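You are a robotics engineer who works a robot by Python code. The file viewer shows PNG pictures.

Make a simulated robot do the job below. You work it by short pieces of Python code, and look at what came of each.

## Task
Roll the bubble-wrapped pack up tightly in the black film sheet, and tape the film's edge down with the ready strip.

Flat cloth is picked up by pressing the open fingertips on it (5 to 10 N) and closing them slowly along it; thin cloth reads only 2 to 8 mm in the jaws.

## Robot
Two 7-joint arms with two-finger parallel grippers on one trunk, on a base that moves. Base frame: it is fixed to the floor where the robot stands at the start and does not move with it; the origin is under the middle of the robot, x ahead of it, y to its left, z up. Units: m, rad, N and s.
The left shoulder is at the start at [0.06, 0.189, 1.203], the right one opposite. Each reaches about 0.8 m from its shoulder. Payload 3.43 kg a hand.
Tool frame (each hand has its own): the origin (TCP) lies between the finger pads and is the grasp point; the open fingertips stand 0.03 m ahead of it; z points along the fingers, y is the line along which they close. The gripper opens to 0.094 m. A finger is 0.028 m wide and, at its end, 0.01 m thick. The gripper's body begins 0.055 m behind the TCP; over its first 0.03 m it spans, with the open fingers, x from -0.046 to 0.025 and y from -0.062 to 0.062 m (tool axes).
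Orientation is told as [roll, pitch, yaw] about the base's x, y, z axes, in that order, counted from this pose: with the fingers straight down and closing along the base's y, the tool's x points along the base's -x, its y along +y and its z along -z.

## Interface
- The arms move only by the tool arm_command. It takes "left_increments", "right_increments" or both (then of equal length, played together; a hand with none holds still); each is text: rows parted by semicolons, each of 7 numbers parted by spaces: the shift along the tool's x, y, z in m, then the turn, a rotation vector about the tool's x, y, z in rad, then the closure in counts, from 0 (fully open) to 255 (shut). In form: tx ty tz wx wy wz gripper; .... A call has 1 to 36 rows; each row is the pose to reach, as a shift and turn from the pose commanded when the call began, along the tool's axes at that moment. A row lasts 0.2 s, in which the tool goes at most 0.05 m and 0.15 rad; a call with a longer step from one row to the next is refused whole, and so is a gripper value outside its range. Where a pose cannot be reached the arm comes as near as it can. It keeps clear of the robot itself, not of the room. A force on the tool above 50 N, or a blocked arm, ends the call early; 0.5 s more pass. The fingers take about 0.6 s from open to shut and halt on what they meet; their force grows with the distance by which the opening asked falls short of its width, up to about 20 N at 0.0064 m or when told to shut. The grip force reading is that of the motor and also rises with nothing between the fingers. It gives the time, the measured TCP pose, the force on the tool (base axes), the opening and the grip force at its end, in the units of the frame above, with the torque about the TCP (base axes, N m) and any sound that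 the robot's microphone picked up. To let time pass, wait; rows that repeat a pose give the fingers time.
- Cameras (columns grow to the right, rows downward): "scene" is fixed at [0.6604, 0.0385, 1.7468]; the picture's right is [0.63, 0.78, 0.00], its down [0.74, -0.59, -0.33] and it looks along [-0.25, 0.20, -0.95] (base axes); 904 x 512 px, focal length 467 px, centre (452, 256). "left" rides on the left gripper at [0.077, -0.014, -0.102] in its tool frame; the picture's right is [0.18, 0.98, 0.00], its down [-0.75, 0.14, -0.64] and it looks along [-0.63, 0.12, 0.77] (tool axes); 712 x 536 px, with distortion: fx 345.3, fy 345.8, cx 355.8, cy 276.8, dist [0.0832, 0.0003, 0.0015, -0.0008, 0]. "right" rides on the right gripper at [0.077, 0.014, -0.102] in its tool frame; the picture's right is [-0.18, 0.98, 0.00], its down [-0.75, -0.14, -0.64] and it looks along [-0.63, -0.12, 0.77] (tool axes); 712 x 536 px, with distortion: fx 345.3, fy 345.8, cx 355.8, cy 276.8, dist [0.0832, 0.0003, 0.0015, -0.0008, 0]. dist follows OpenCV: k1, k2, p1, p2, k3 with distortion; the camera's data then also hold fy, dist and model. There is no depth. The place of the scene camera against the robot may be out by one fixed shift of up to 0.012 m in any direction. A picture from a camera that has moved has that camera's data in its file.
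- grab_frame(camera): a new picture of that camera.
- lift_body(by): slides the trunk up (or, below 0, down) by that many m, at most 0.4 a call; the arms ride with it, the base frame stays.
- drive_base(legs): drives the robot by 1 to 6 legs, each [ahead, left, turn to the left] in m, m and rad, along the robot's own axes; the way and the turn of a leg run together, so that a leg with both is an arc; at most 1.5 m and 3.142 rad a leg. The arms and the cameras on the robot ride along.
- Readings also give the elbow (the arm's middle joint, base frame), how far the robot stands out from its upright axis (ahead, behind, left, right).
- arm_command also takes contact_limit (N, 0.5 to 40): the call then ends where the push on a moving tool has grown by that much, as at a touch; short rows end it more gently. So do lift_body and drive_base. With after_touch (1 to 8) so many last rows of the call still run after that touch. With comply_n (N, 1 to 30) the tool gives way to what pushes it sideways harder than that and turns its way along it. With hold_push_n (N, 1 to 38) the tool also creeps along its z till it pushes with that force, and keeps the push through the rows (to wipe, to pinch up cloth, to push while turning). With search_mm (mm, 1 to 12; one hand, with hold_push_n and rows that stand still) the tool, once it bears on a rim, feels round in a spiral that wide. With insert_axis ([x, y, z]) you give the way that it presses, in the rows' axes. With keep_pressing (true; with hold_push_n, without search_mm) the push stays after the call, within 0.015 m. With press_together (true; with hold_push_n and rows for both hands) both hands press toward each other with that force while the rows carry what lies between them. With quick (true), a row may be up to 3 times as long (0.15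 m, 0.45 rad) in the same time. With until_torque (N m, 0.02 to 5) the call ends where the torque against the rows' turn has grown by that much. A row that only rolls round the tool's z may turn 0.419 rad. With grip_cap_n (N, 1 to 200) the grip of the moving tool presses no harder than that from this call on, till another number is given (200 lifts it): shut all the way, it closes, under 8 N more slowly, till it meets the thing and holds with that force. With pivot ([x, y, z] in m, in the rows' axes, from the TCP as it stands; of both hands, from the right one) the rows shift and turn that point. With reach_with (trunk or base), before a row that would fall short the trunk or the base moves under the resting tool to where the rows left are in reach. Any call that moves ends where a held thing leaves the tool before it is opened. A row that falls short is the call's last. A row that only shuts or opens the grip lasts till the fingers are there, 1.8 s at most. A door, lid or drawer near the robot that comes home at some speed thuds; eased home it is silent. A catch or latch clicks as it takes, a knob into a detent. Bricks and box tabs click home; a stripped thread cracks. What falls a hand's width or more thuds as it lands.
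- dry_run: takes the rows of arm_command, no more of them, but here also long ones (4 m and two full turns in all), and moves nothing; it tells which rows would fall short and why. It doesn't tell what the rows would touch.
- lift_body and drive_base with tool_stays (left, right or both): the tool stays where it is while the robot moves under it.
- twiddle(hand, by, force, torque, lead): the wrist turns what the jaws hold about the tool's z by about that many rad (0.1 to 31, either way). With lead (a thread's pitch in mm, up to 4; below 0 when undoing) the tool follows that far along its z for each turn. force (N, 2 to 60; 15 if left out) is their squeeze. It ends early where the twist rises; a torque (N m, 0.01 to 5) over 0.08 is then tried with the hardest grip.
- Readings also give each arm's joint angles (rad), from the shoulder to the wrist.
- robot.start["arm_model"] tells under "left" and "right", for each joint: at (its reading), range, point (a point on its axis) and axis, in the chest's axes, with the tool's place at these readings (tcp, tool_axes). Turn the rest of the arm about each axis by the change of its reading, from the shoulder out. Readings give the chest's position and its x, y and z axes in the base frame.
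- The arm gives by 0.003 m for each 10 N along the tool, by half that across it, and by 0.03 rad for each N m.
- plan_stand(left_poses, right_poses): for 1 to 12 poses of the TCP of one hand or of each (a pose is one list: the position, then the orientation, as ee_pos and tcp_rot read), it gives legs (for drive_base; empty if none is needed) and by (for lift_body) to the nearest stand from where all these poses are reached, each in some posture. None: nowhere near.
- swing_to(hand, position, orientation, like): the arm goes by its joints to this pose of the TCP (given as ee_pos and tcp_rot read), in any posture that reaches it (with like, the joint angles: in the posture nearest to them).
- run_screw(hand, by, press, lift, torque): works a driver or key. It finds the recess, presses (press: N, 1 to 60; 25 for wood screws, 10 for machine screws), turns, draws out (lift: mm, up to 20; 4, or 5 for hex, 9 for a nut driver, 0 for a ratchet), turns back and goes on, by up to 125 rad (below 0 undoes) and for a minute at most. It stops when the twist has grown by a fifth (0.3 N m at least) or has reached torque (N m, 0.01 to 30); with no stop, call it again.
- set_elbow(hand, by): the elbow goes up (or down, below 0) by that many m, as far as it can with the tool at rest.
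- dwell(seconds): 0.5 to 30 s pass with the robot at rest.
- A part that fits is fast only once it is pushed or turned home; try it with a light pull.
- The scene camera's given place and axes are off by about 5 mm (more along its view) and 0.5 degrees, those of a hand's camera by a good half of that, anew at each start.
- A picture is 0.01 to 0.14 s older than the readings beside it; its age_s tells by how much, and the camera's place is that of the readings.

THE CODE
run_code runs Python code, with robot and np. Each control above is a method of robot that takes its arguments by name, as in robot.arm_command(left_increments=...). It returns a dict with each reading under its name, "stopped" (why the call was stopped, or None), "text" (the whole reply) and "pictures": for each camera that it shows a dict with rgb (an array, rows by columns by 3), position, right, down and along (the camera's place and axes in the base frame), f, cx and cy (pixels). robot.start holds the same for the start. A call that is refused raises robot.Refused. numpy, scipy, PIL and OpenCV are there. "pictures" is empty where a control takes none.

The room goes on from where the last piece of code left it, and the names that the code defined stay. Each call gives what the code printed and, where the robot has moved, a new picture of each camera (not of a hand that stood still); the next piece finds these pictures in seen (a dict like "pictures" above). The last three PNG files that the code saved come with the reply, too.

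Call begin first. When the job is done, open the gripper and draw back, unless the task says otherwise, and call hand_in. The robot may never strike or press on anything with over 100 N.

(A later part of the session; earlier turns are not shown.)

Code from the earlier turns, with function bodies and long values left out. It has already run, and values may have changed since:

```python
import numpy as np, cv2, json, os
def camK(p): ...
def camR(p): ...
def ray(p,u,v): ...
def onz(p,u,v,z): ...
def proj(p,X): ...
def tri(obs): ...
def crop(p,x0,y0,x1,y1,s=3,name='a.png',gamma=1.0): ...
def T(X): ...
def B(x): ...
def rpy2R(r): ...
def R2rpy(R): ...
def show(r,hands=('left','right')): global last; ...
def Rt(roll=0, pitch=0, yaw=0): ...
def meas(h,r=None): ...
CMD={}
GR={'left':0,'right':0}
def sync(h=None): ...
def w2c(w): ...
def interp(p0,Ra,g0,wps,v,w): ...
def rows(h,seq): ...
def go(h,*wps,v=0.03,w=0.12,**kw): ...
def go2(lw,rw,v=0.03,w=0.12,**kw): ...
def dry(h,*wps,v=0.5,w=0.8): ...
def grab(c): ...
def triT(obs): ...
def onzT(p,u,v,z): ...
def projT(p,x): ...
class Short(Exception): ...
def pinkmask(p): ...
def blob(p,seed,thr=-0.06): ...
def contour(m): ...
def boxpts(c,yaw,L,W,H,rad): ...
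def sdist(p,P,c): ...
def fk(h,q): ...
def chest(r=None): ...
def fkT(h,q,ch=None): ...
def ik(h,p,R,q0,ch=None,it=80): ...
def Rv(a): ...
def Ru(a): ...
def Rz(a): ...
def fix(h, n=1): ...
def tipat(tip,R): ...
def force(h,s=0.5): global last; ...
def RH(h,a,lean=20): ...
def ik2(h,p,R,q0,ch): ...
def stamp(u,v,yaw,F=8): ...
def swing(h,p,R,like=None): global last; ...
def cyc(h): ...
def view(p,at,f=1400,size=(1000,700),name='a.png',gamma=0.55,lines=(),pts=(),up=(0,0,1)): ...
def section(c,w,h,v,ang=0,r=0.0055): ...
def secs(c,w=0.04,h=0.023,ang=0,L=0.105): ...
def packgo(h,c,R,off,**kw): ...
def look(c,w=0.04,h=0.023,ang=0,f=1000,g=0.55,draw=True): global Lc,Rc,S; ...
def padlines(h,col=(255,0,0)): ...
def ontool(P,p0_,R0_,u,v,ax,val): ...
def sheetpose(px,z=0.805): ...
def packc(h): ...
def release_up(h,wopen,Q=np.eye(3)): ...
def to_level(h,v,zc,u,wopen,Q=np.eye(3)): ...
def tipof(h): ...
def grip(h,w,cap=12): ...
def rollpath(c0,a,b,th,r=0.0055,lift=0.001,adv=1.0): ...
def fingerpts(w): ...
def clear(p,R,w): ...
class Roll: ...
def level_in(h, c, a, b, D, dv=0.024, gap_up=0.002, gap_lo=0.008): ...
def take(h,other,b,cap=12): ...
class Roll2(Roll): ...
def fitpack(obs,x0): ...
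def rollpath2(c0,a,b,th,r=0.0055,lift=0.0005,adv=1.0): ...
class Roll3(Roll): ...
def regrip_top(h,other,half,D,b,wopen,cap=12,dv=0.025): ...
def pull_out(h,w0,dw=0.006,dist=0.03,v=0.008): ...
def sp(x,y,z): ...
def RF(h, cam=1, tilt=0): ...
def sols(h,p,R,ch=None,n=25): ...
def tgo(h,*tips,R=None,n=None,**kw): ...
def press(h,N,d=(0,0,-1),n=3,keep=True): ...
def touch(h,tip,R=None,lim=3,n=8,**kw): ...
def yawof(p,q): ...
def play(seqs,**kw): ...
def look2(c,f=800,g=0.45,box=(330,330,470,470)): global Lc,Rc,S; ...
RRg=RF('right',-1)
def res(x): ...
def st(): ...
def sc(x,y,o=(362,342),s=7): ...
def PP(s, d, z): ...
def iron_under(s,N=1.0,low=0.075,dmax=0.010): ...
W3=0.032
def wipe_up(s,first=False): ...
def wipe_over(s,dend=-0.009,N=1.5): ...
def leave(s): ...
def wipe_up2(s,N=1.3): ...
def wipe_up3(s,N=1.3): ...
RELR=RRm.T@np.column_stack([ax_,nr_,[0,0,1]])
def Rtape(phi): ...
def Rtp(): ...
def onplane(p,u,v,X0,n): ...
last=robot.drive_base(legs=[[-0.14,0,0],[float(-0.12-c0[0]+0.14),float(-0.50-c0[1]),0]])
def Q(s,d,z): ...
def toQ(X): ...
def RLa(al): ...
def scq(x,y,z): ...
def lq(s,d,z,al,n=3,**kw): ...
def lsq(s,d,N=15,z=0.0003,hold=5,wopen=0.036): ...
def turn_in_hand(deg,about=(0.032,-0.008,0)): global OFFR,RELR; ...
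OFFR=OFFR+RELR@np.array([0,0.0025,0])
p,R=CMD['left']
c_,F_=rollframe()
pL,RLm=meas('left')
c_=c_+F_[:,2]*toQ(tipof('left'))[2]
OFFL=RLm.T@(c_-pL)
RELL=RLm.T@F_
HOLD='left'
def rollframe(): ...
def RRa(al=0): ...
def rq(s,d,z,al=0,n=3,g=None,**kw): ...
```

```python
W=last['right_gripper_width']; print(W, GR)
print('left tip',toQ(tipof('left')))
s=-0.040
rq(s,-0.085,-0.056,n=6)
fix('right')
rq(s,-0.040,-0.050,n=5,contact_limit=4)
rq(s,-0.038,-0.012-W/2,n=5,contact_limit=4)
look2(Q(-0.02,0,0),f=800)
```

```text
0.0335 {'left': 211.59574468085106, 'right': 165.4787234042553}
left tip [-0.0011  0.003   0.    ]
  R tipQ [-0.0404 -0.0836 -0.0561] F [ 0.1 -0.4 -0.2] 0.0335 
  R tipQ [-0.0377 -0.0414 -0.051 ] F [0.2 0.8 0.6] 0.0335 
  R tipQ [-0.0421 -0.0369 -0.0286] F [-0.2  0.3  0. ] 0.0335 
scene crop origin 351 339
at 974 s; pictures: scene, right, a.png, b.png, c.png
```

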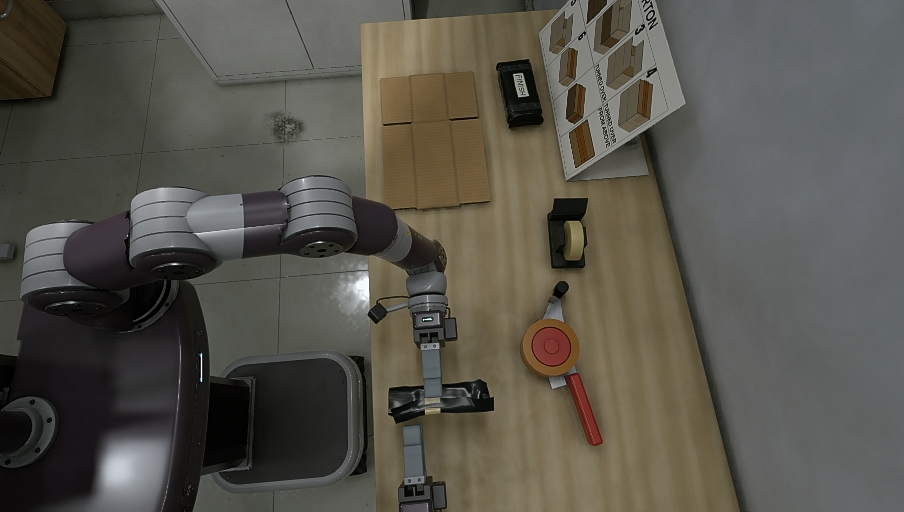

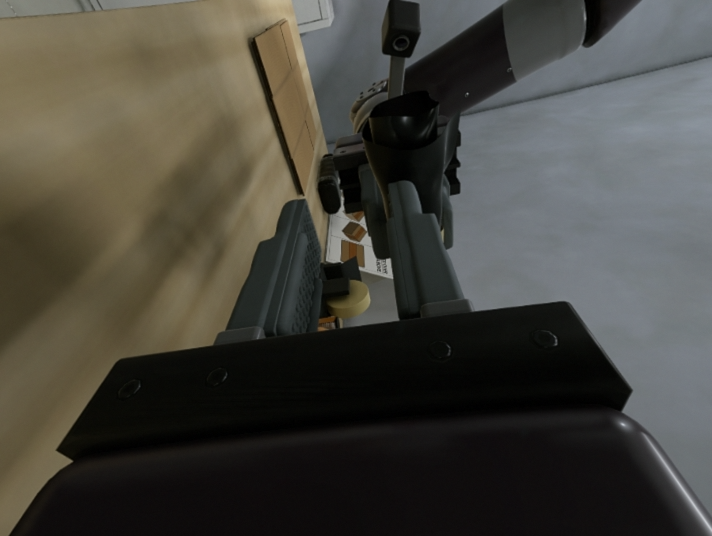

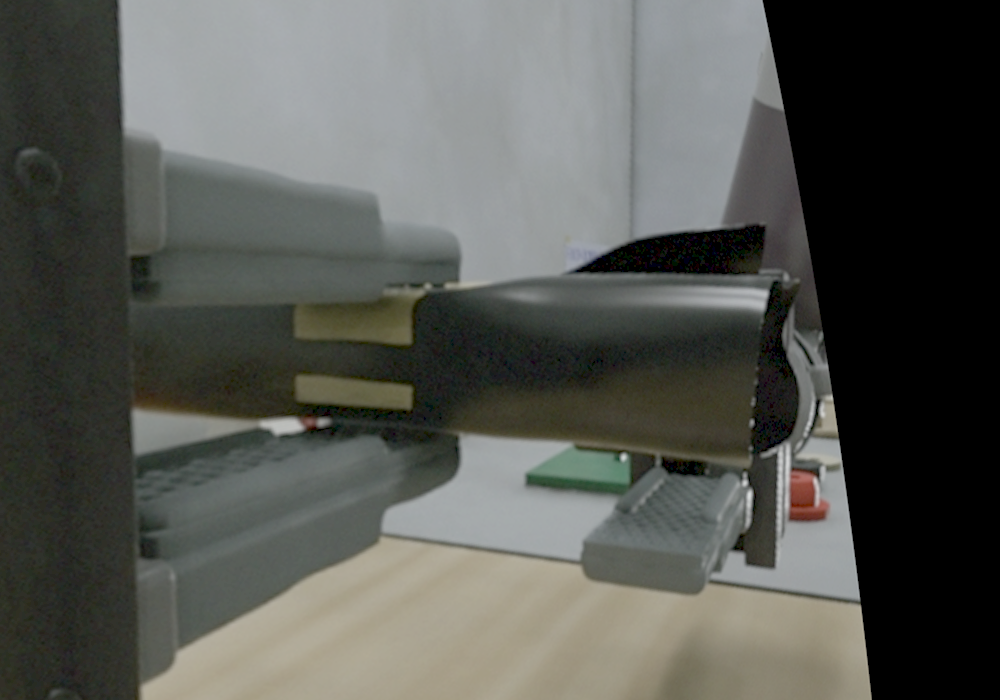

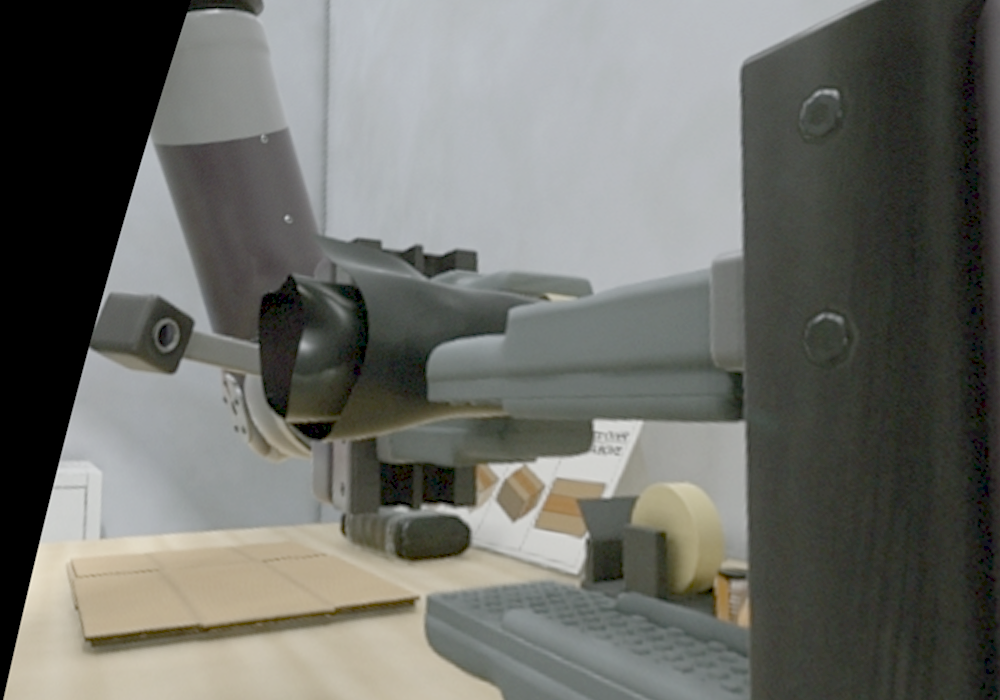

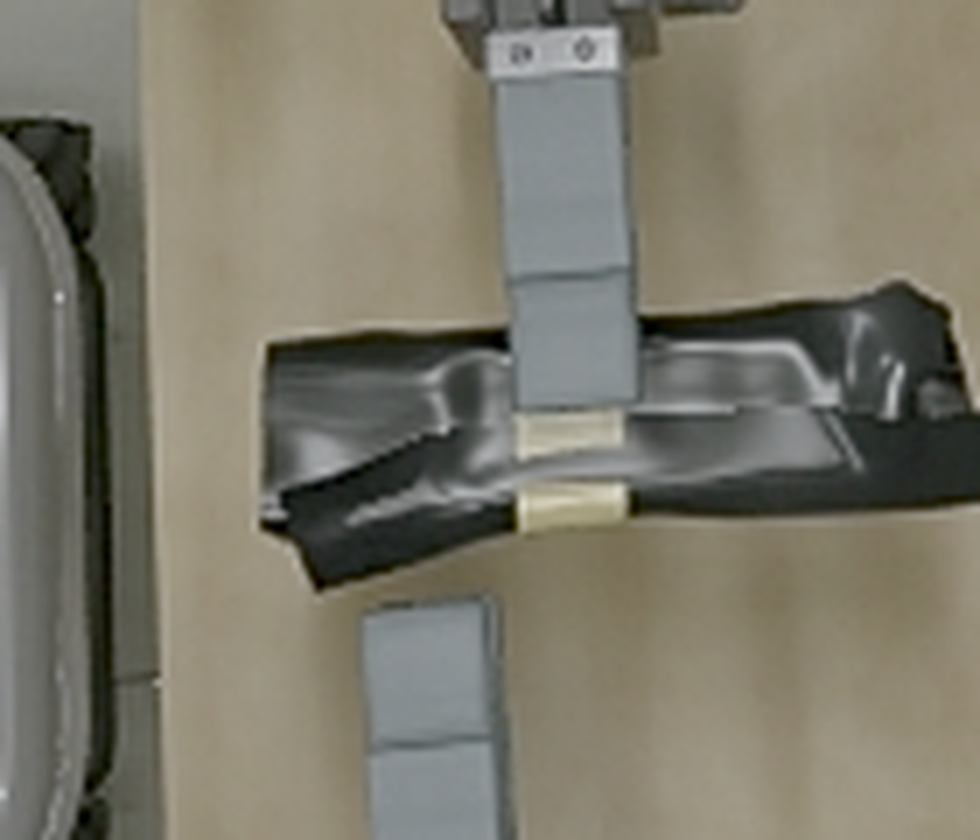

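```python
s=-0.043
hit=touch('right',Q(s,-0.019,-0.012-W/2),R=RRa(0),lim=1.2,n=12,quiet=True); print(toQ(tipof('right')))
p,R=CMD['right']; dz=0.006-W/2-toQ(tipof('right'))[2]
go('right',(None,None,None,2),(p+[0,0,dz],None,None,10),hold_push_n=1.2,quiet=True); sync(); st(); print(toQ(tipof('right')))
look2(Q(-0.02,0,0),f=800)
```

```text
t=977.1 stop=stopped in row 12 (right hand): touch
 right T=[ 0.3288 -0.5488  0.9383] z=[0.   1.   0.01] F=[-1.  -1.   0.6] w=0.0336 gf=0.0
  touch [ 0.3289 -0.5188  0.9386]
[-0.0423 -0.0215 -0.0271]
   L [ 0.3701 -0.4946  0.966 ] [ 0.1  2.2 -0.1] 0.0264 | R [ 0.329  -0.5183  0.9535] [ 0.3 -0.5  0.2] 0.0333
[-0.0421 -0.0209 -0.0122]
scene crop origin 351 339
at 980 s; pictures: scene, right, a.png, b.png, c.png
```

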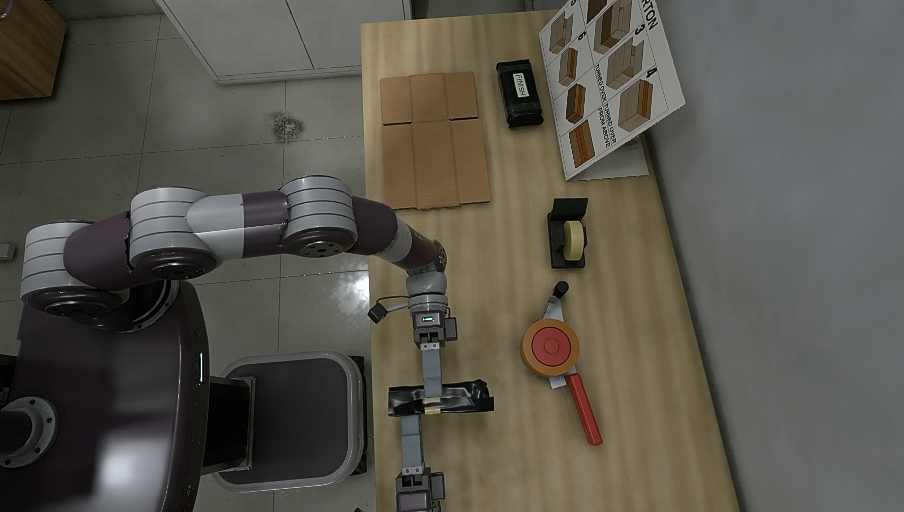

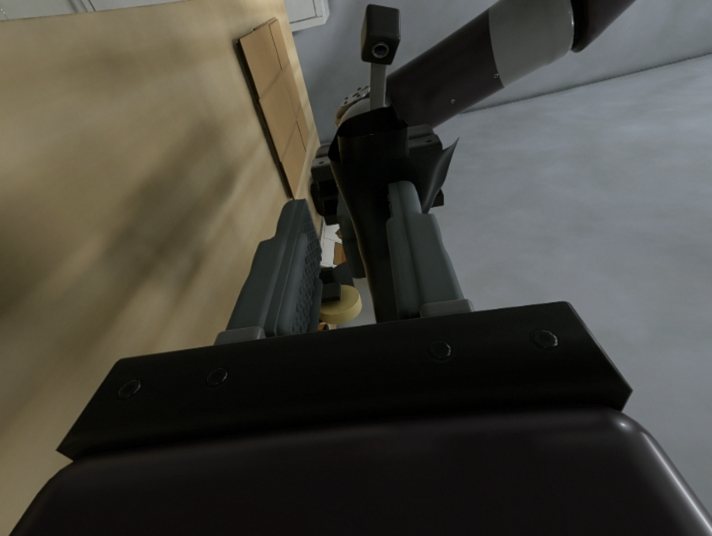

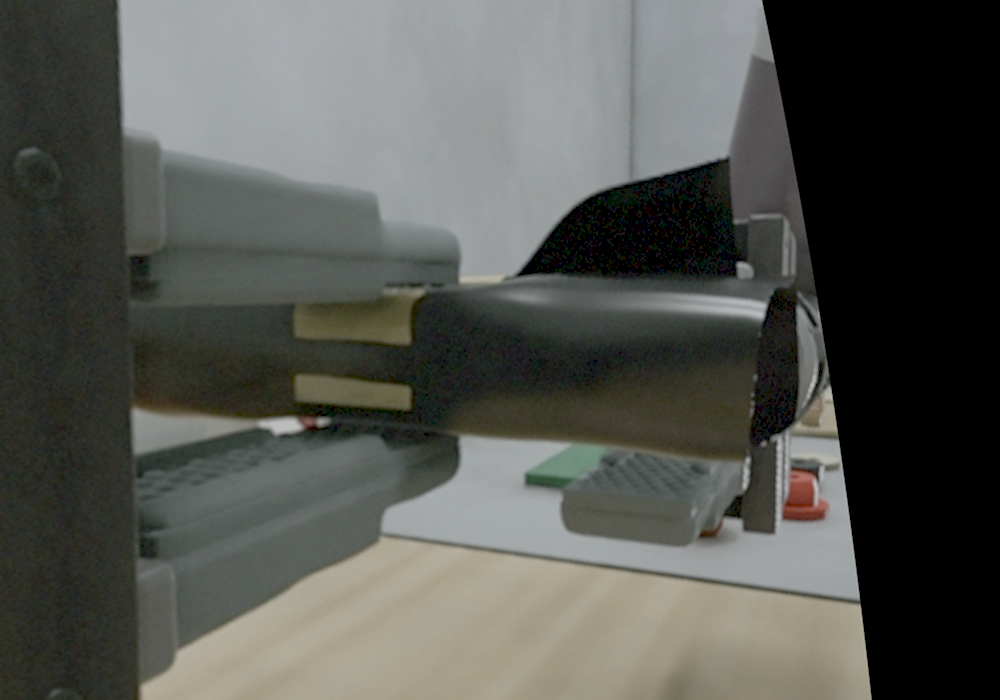

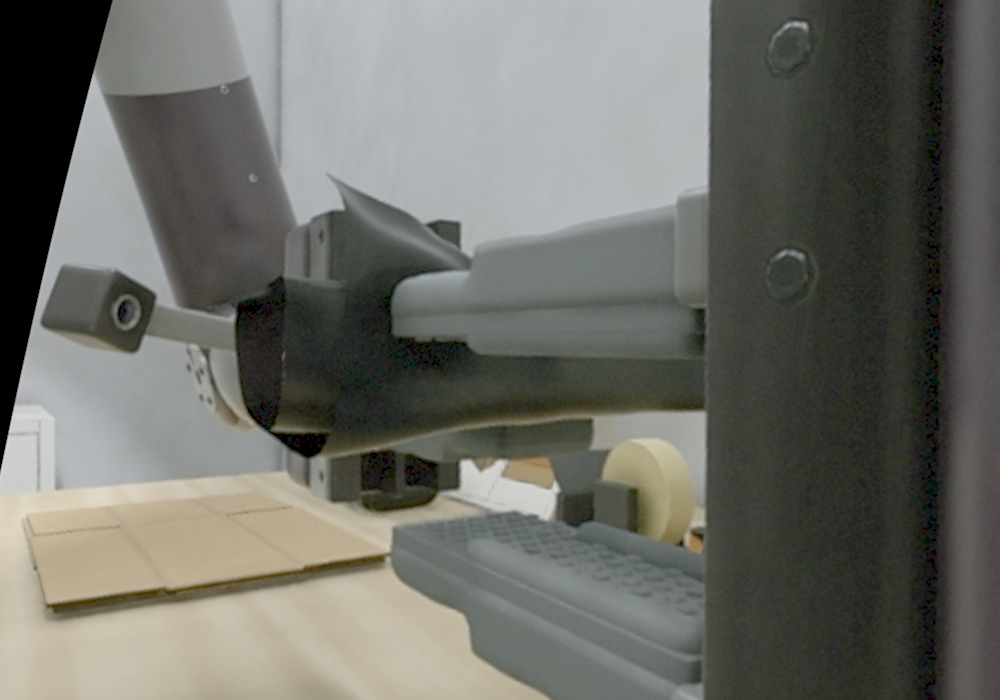

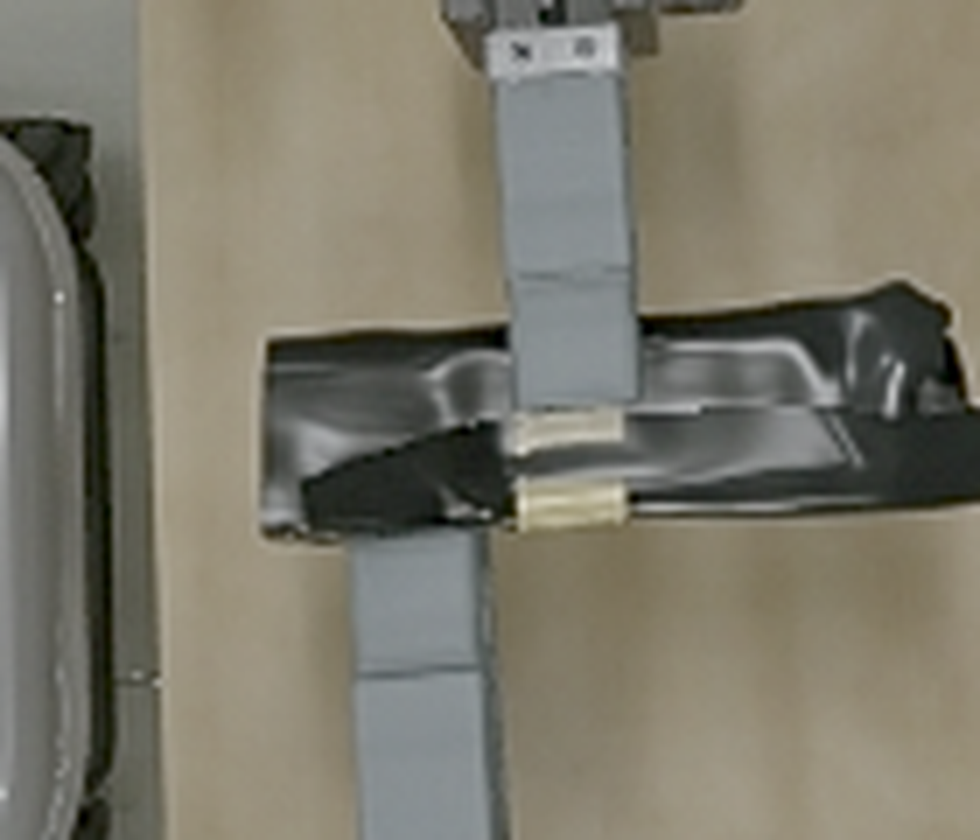

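```python
q=toQ(tipof('right')); W2=0.052
rq(s,q[1]-0.0005,q[2],n=5,g=w2c(W2),contact_limit=5)
W2=last['right_gripper_width']; print(W2)
rq(s,q[1]+0.002,0.0165-W2/2,n=3,contact_limit=5)
rq(s,q[1]+0.007,0.0165-W2/2,n=3,contact_limit=5)
look2(Q(-0.02,0,0),f=800)
```

```text
  R tipQ [-0.0423 -0.0229 -0.0131] F [ 0.5 -0.6 -0.1] 0.0522 
0.0522
  R tipQ [-0.044  -0.018  -0.0087] F [ 0.8 -0.1  0. ] 0.0522 
  R tipQ [-0.0425 -0.0137 -0.0086] F [-0.9  0.1  0.7] 0.0522 
scene crop origin 351 338
at 983 s; pictures: scene, right, a.png, b.png, c.png
```

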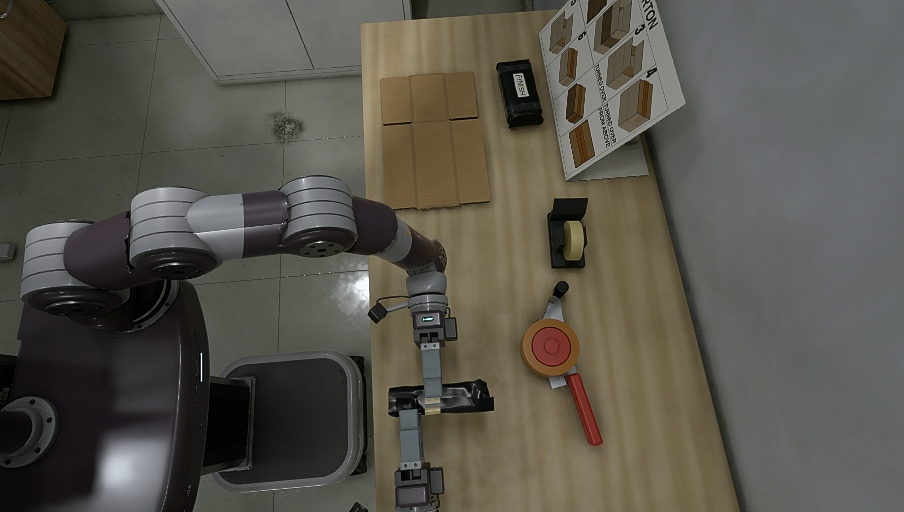

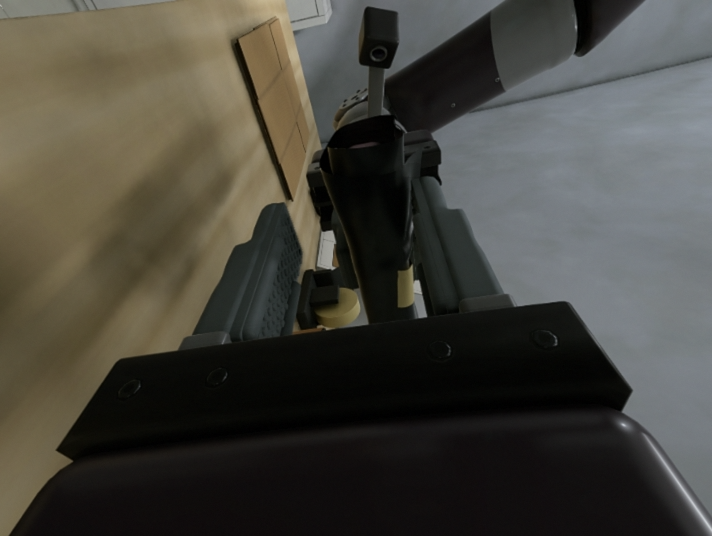

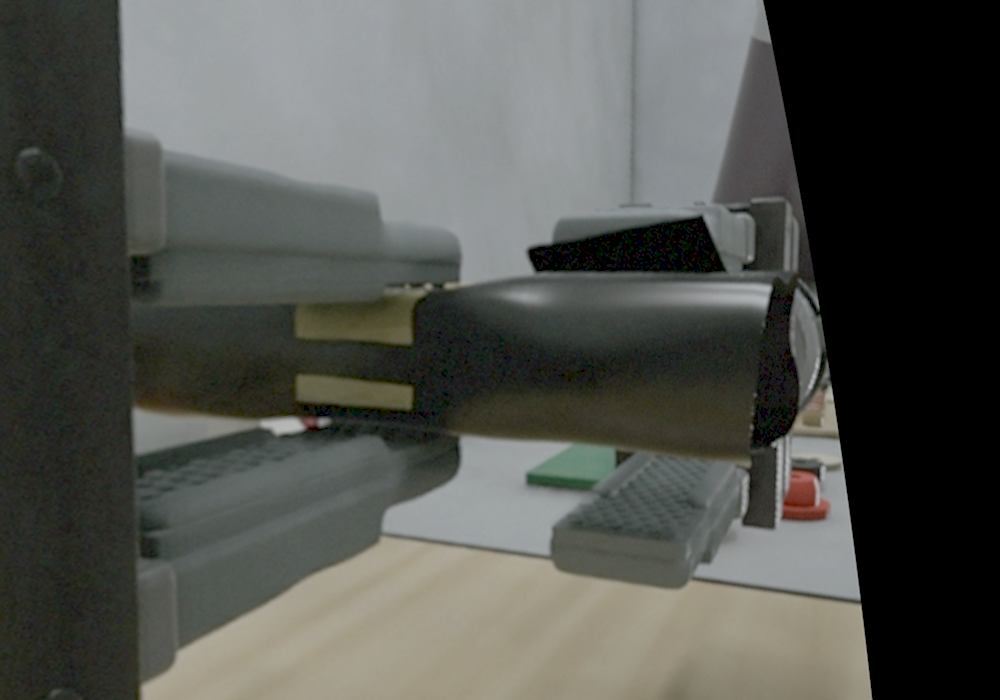

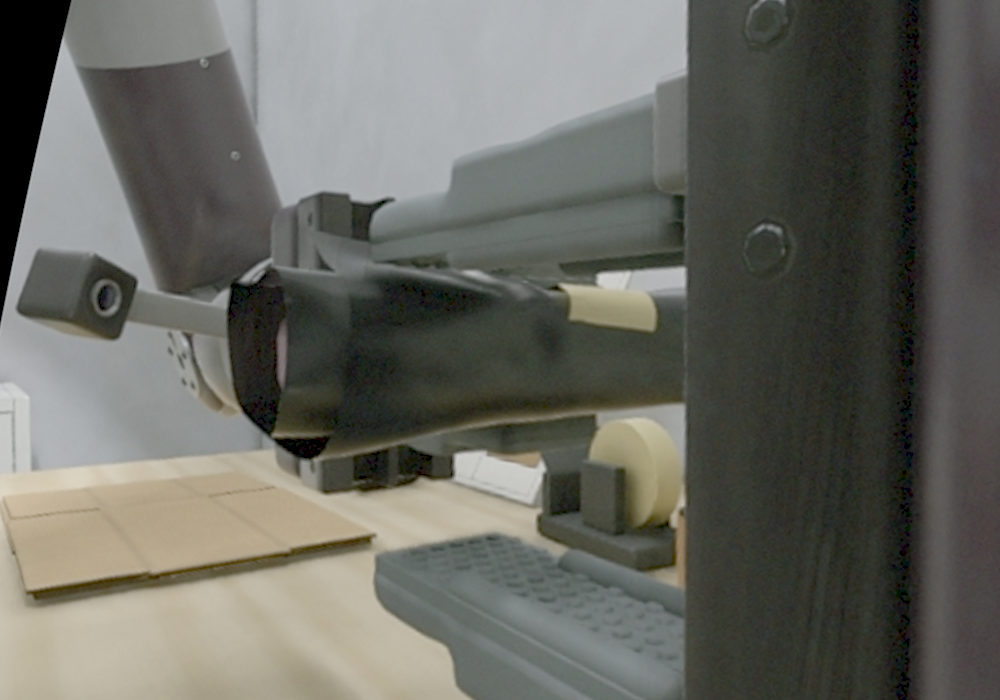

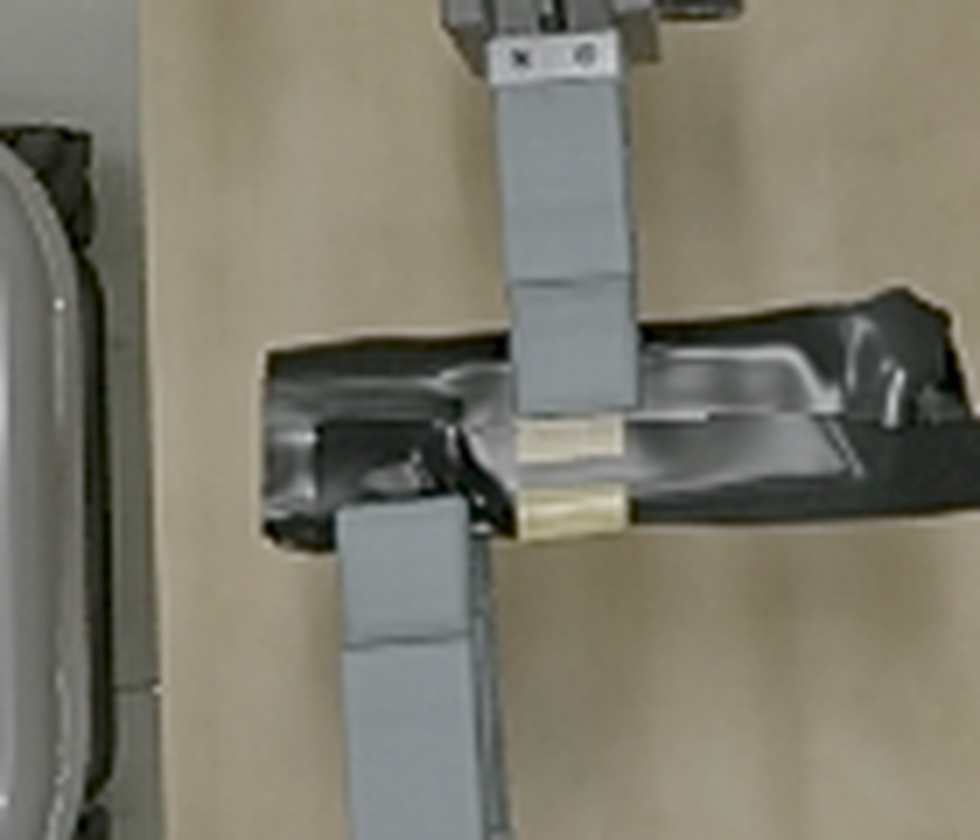

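```python
def upv(al):  # roll-frame direction from the tip centre to the upper finger
    c,F=rollframe(); R=RRa(al); y=F.T@R[:,1]
    return y if y[2]>0 else -y
def redge(s,d,z,al,n=3,**kw):
    e=np.array([s,d,z])-upv(al)*last['right_gripper_width']/2
    rq(*e,al=al,n=n,**kw); print('    edge',edgeQ(al))
def edgeQ(al): return toQ(tipof('right'))+upv(al)*last['right_gripper_width']/2
print(upv(10),RRa(10)[:,2])
redge(s,-0.0135,0.0165,10,n=5,contact_limit=4)
p,R=CMD['right']; c,F=rollframe(); ax=[float(x) for x in R.T@np.array([0,0,-1.])]
dd=0.001-edgeQ(10)[1]
go('right',(None,None,None,4),(p+F[:,1]*dd,None,None,12),hold_push_n=1.3,insert_axis=ax,quiet=True); sync(); st(); print(edgeQ(10))
look2(Q(-0.02,0,0),f=800)
```

```text
[-0.      0.1736  0.9848] [ 0.0055  0.9861 -0.1659]
  R tipQ [-0.0426 -0.0174 -0.0093] F [-1.5  0.7 -0.4] 0.0523 
    edge [-0.0426 -0.0129  0.0165]
   L [ 0.3703 -0.4946  0.9658] [ 0.3  0.2 -0.5] 0.0264 | R [ 0.3281 -0.5021  0.9529] [ 1.  -1.8  2.1] 0.0524
[-0.0433 -0.0002  0.0131]
scene crop origin 351 339
at 988 s; pictures: scene, right, a.png, b.png, c.png
```

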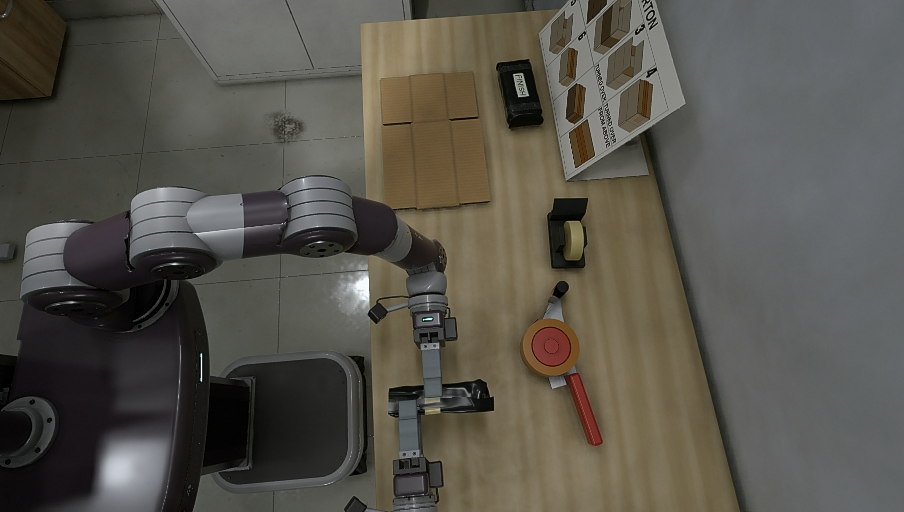

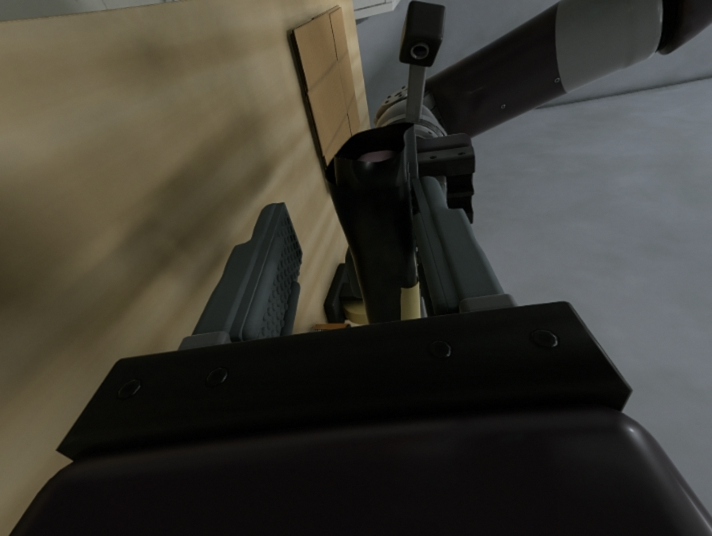

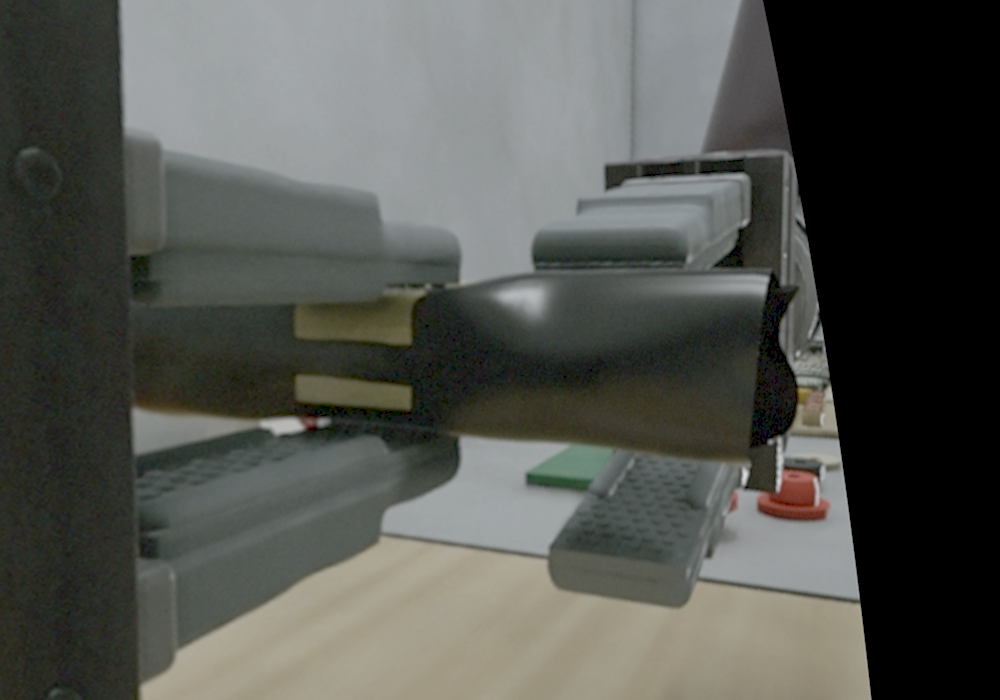

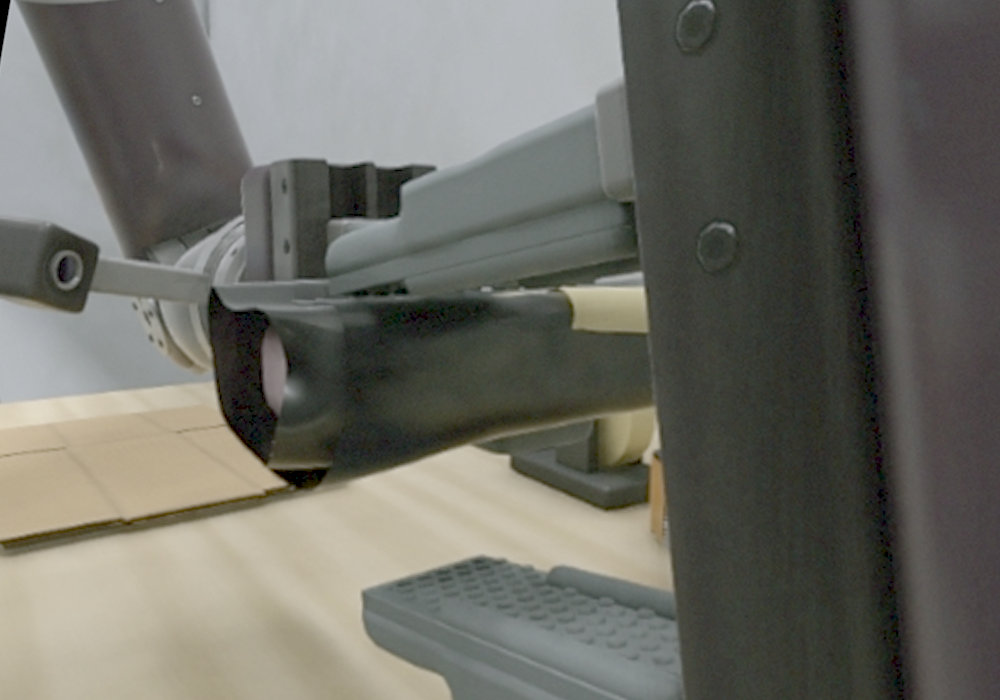

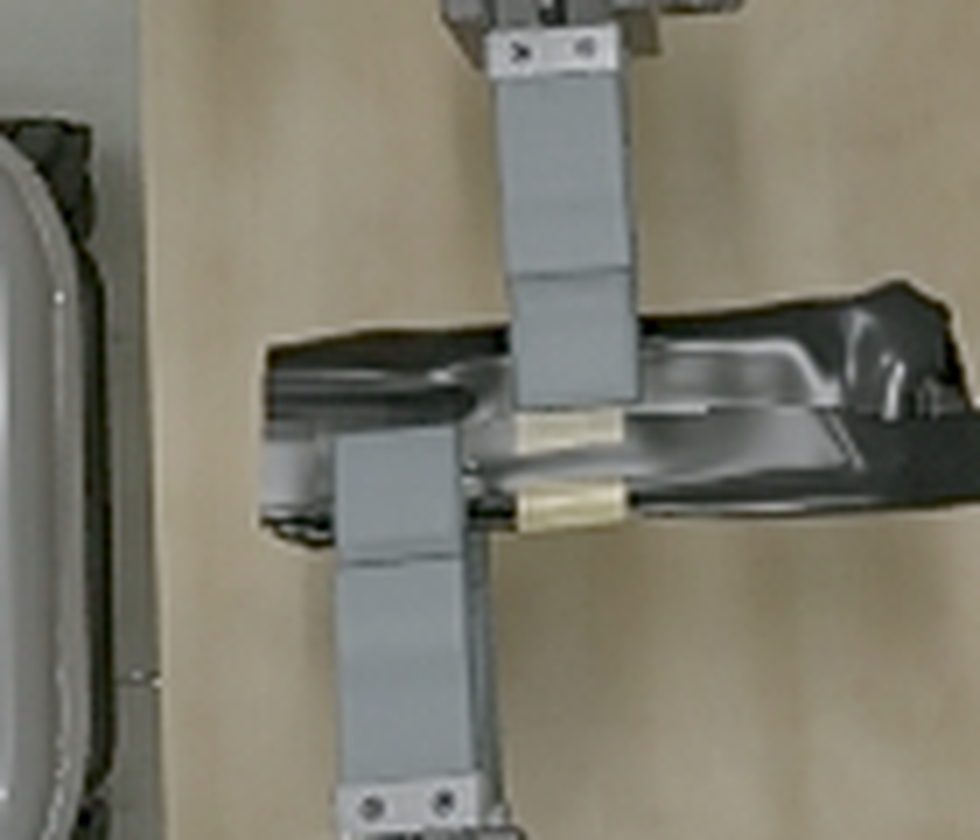

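```python
redge(s,-0.001,0.0137,0,n=6,contact_limit=5)
e=edgeQ(0)
# close while the upper finger stays
for Wn in (0.044,0.036,0.030):
    rq(s,-0.001,0.0137-Wn/2,n=5,g=w2c(Wn)); print(edgeQ(0))
look2(Q(-0.02,0,0),f=800)
```

```text
R tipQ [-0.0427  0.0007 -0.0123] F [-0.2 -0.9  1.2] 0.0524 
    edge [-0.0427  0.0007  0.0139]
  R tipQ [-0.0438 -0.0006 -0.0092] F [ 0.4 -0.4  0.8] 0.0446 
[-0.0438 -0.0006  0.0131]
  R tipQ [-0.0435 -0.0025 -0.0047] F [-0.1 -0.1 -0.3] 0.0363 
[-0.0435 -0.0025  0.0134]
  R tipQ [-0.0423 -0.001   0.0002] F [-0.9  0.2  1.3] 0.0275 
[-0.0423 -0.001   0.0139]
scene crop origin 351 339
at 994 s; pictures: scene, right, a.png, b.png, c.png
```

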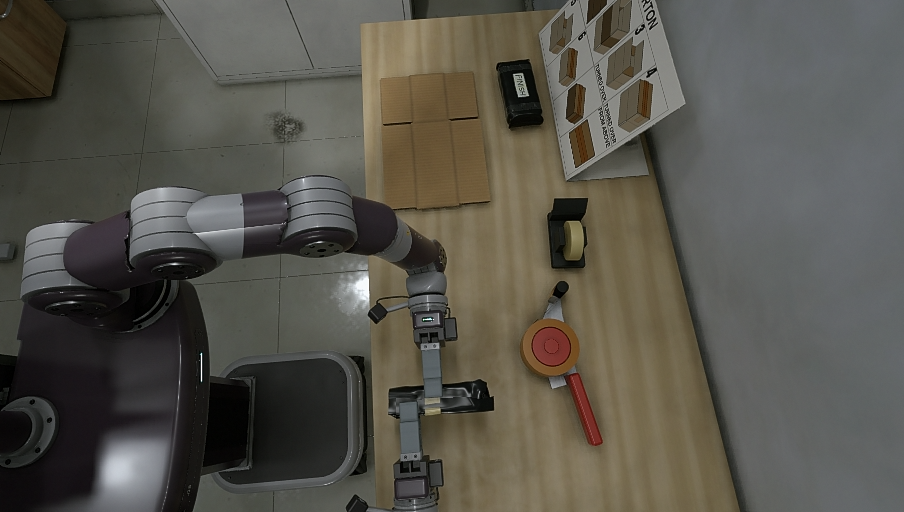

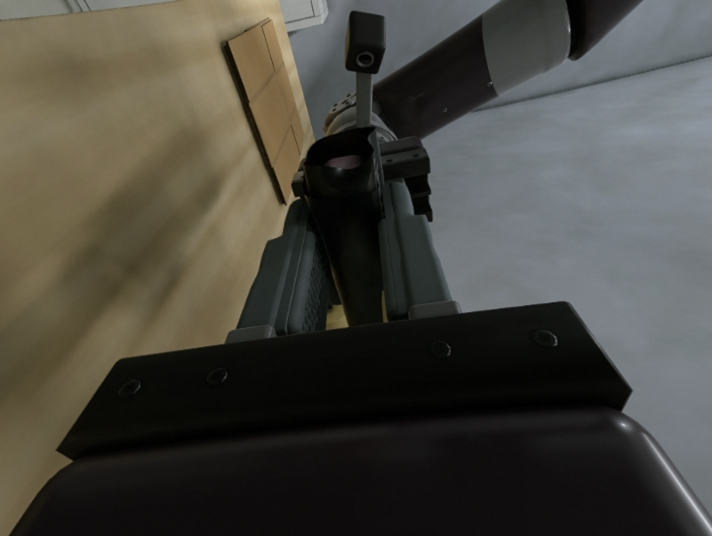

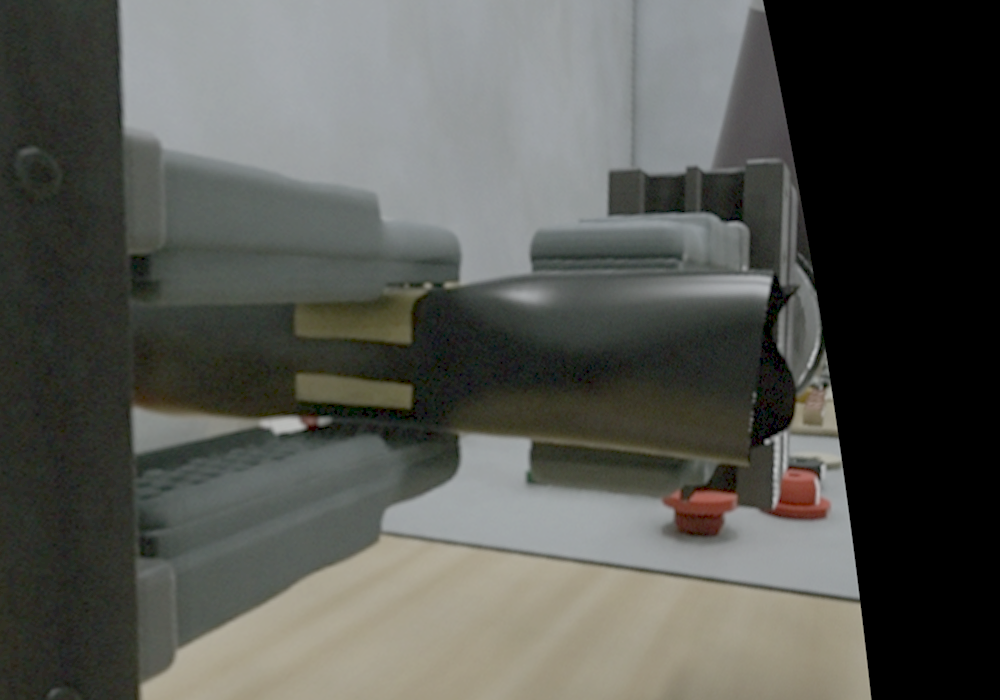

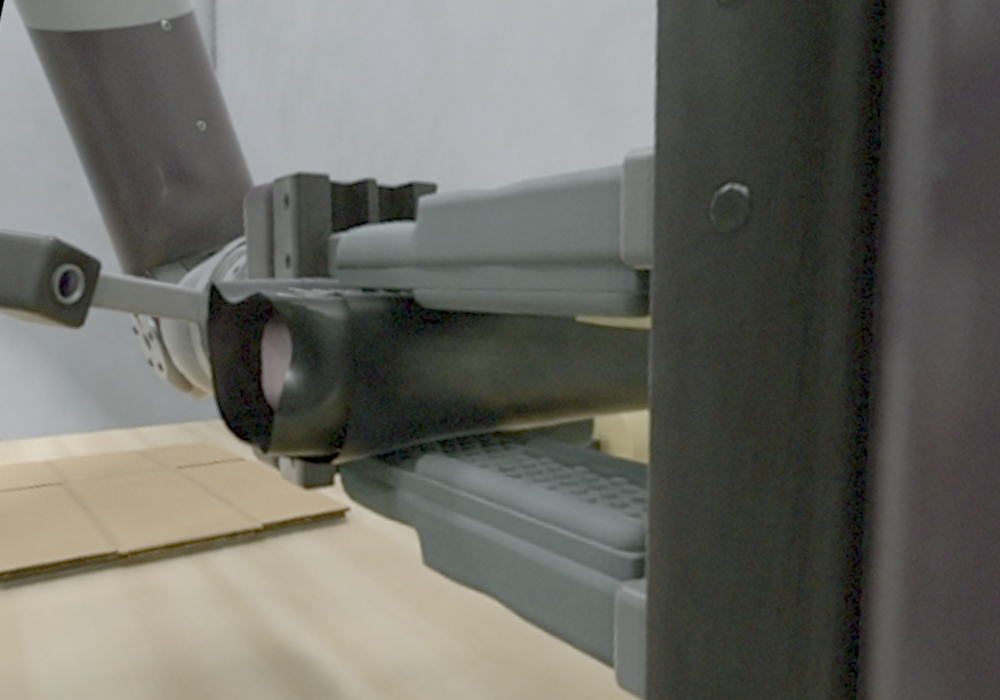

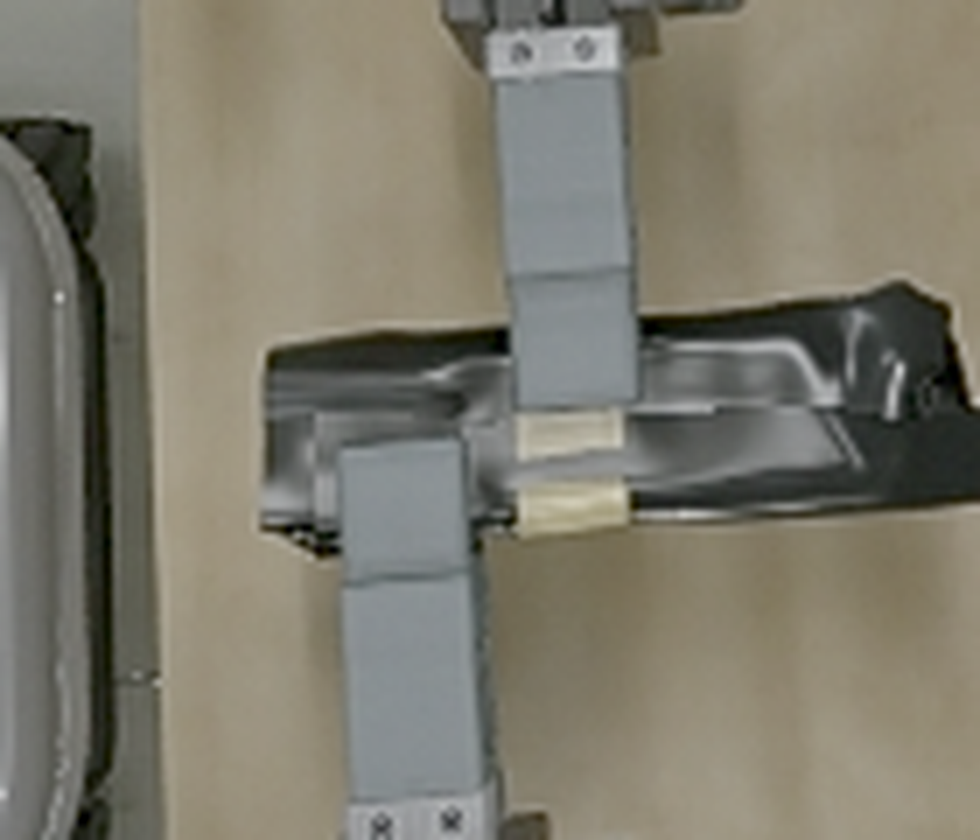

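```python
go('right',(None,None,255,3),(None,None,255,15),grip_cap_n=8,quiet=True); sync(); st(); print(last['right_finger_force'])
wv=last['right_gripper_width']
go('right',(None,None,w2c(wv),2),(None,None,w2c(0.05),12),grip_cap_n=200,quiet=True); sync(); st()
rq(s,-0.05,0.0,n=8)
rq(-0.02,-0.10,0.02,n=4)
look2(Q(-0.01,0,0),f=800)
```

```text
L [ 0.3703 -0.4947  0.9659] [-0.6  0.2  0.3] 0.0264 | R [ 0.329  -0.4988  0.966 ] [-0.1 -0.1 -0.2] 0.0264
7.6
   L [ 0.3702 -0.4947  0.966 ] [-0.8  0.5  0.2] 0.0264 | R [ 0.3287 -0.4984  0.9655] [-0.4 -0.1 -0.5] 0.0477
  R tipQ [-0.0419 -0.0497  0.0006] F [ 0.5  0.8 -0.7] 0.0497 
  R tipQ [-0.0209 -0.1006  0.0205] F [-0.3  0.1 -0.2] 0.0497 
scene crop origin 357 338
at 1004 s; pictures: scene, right, a.png, b.png, c.png
```

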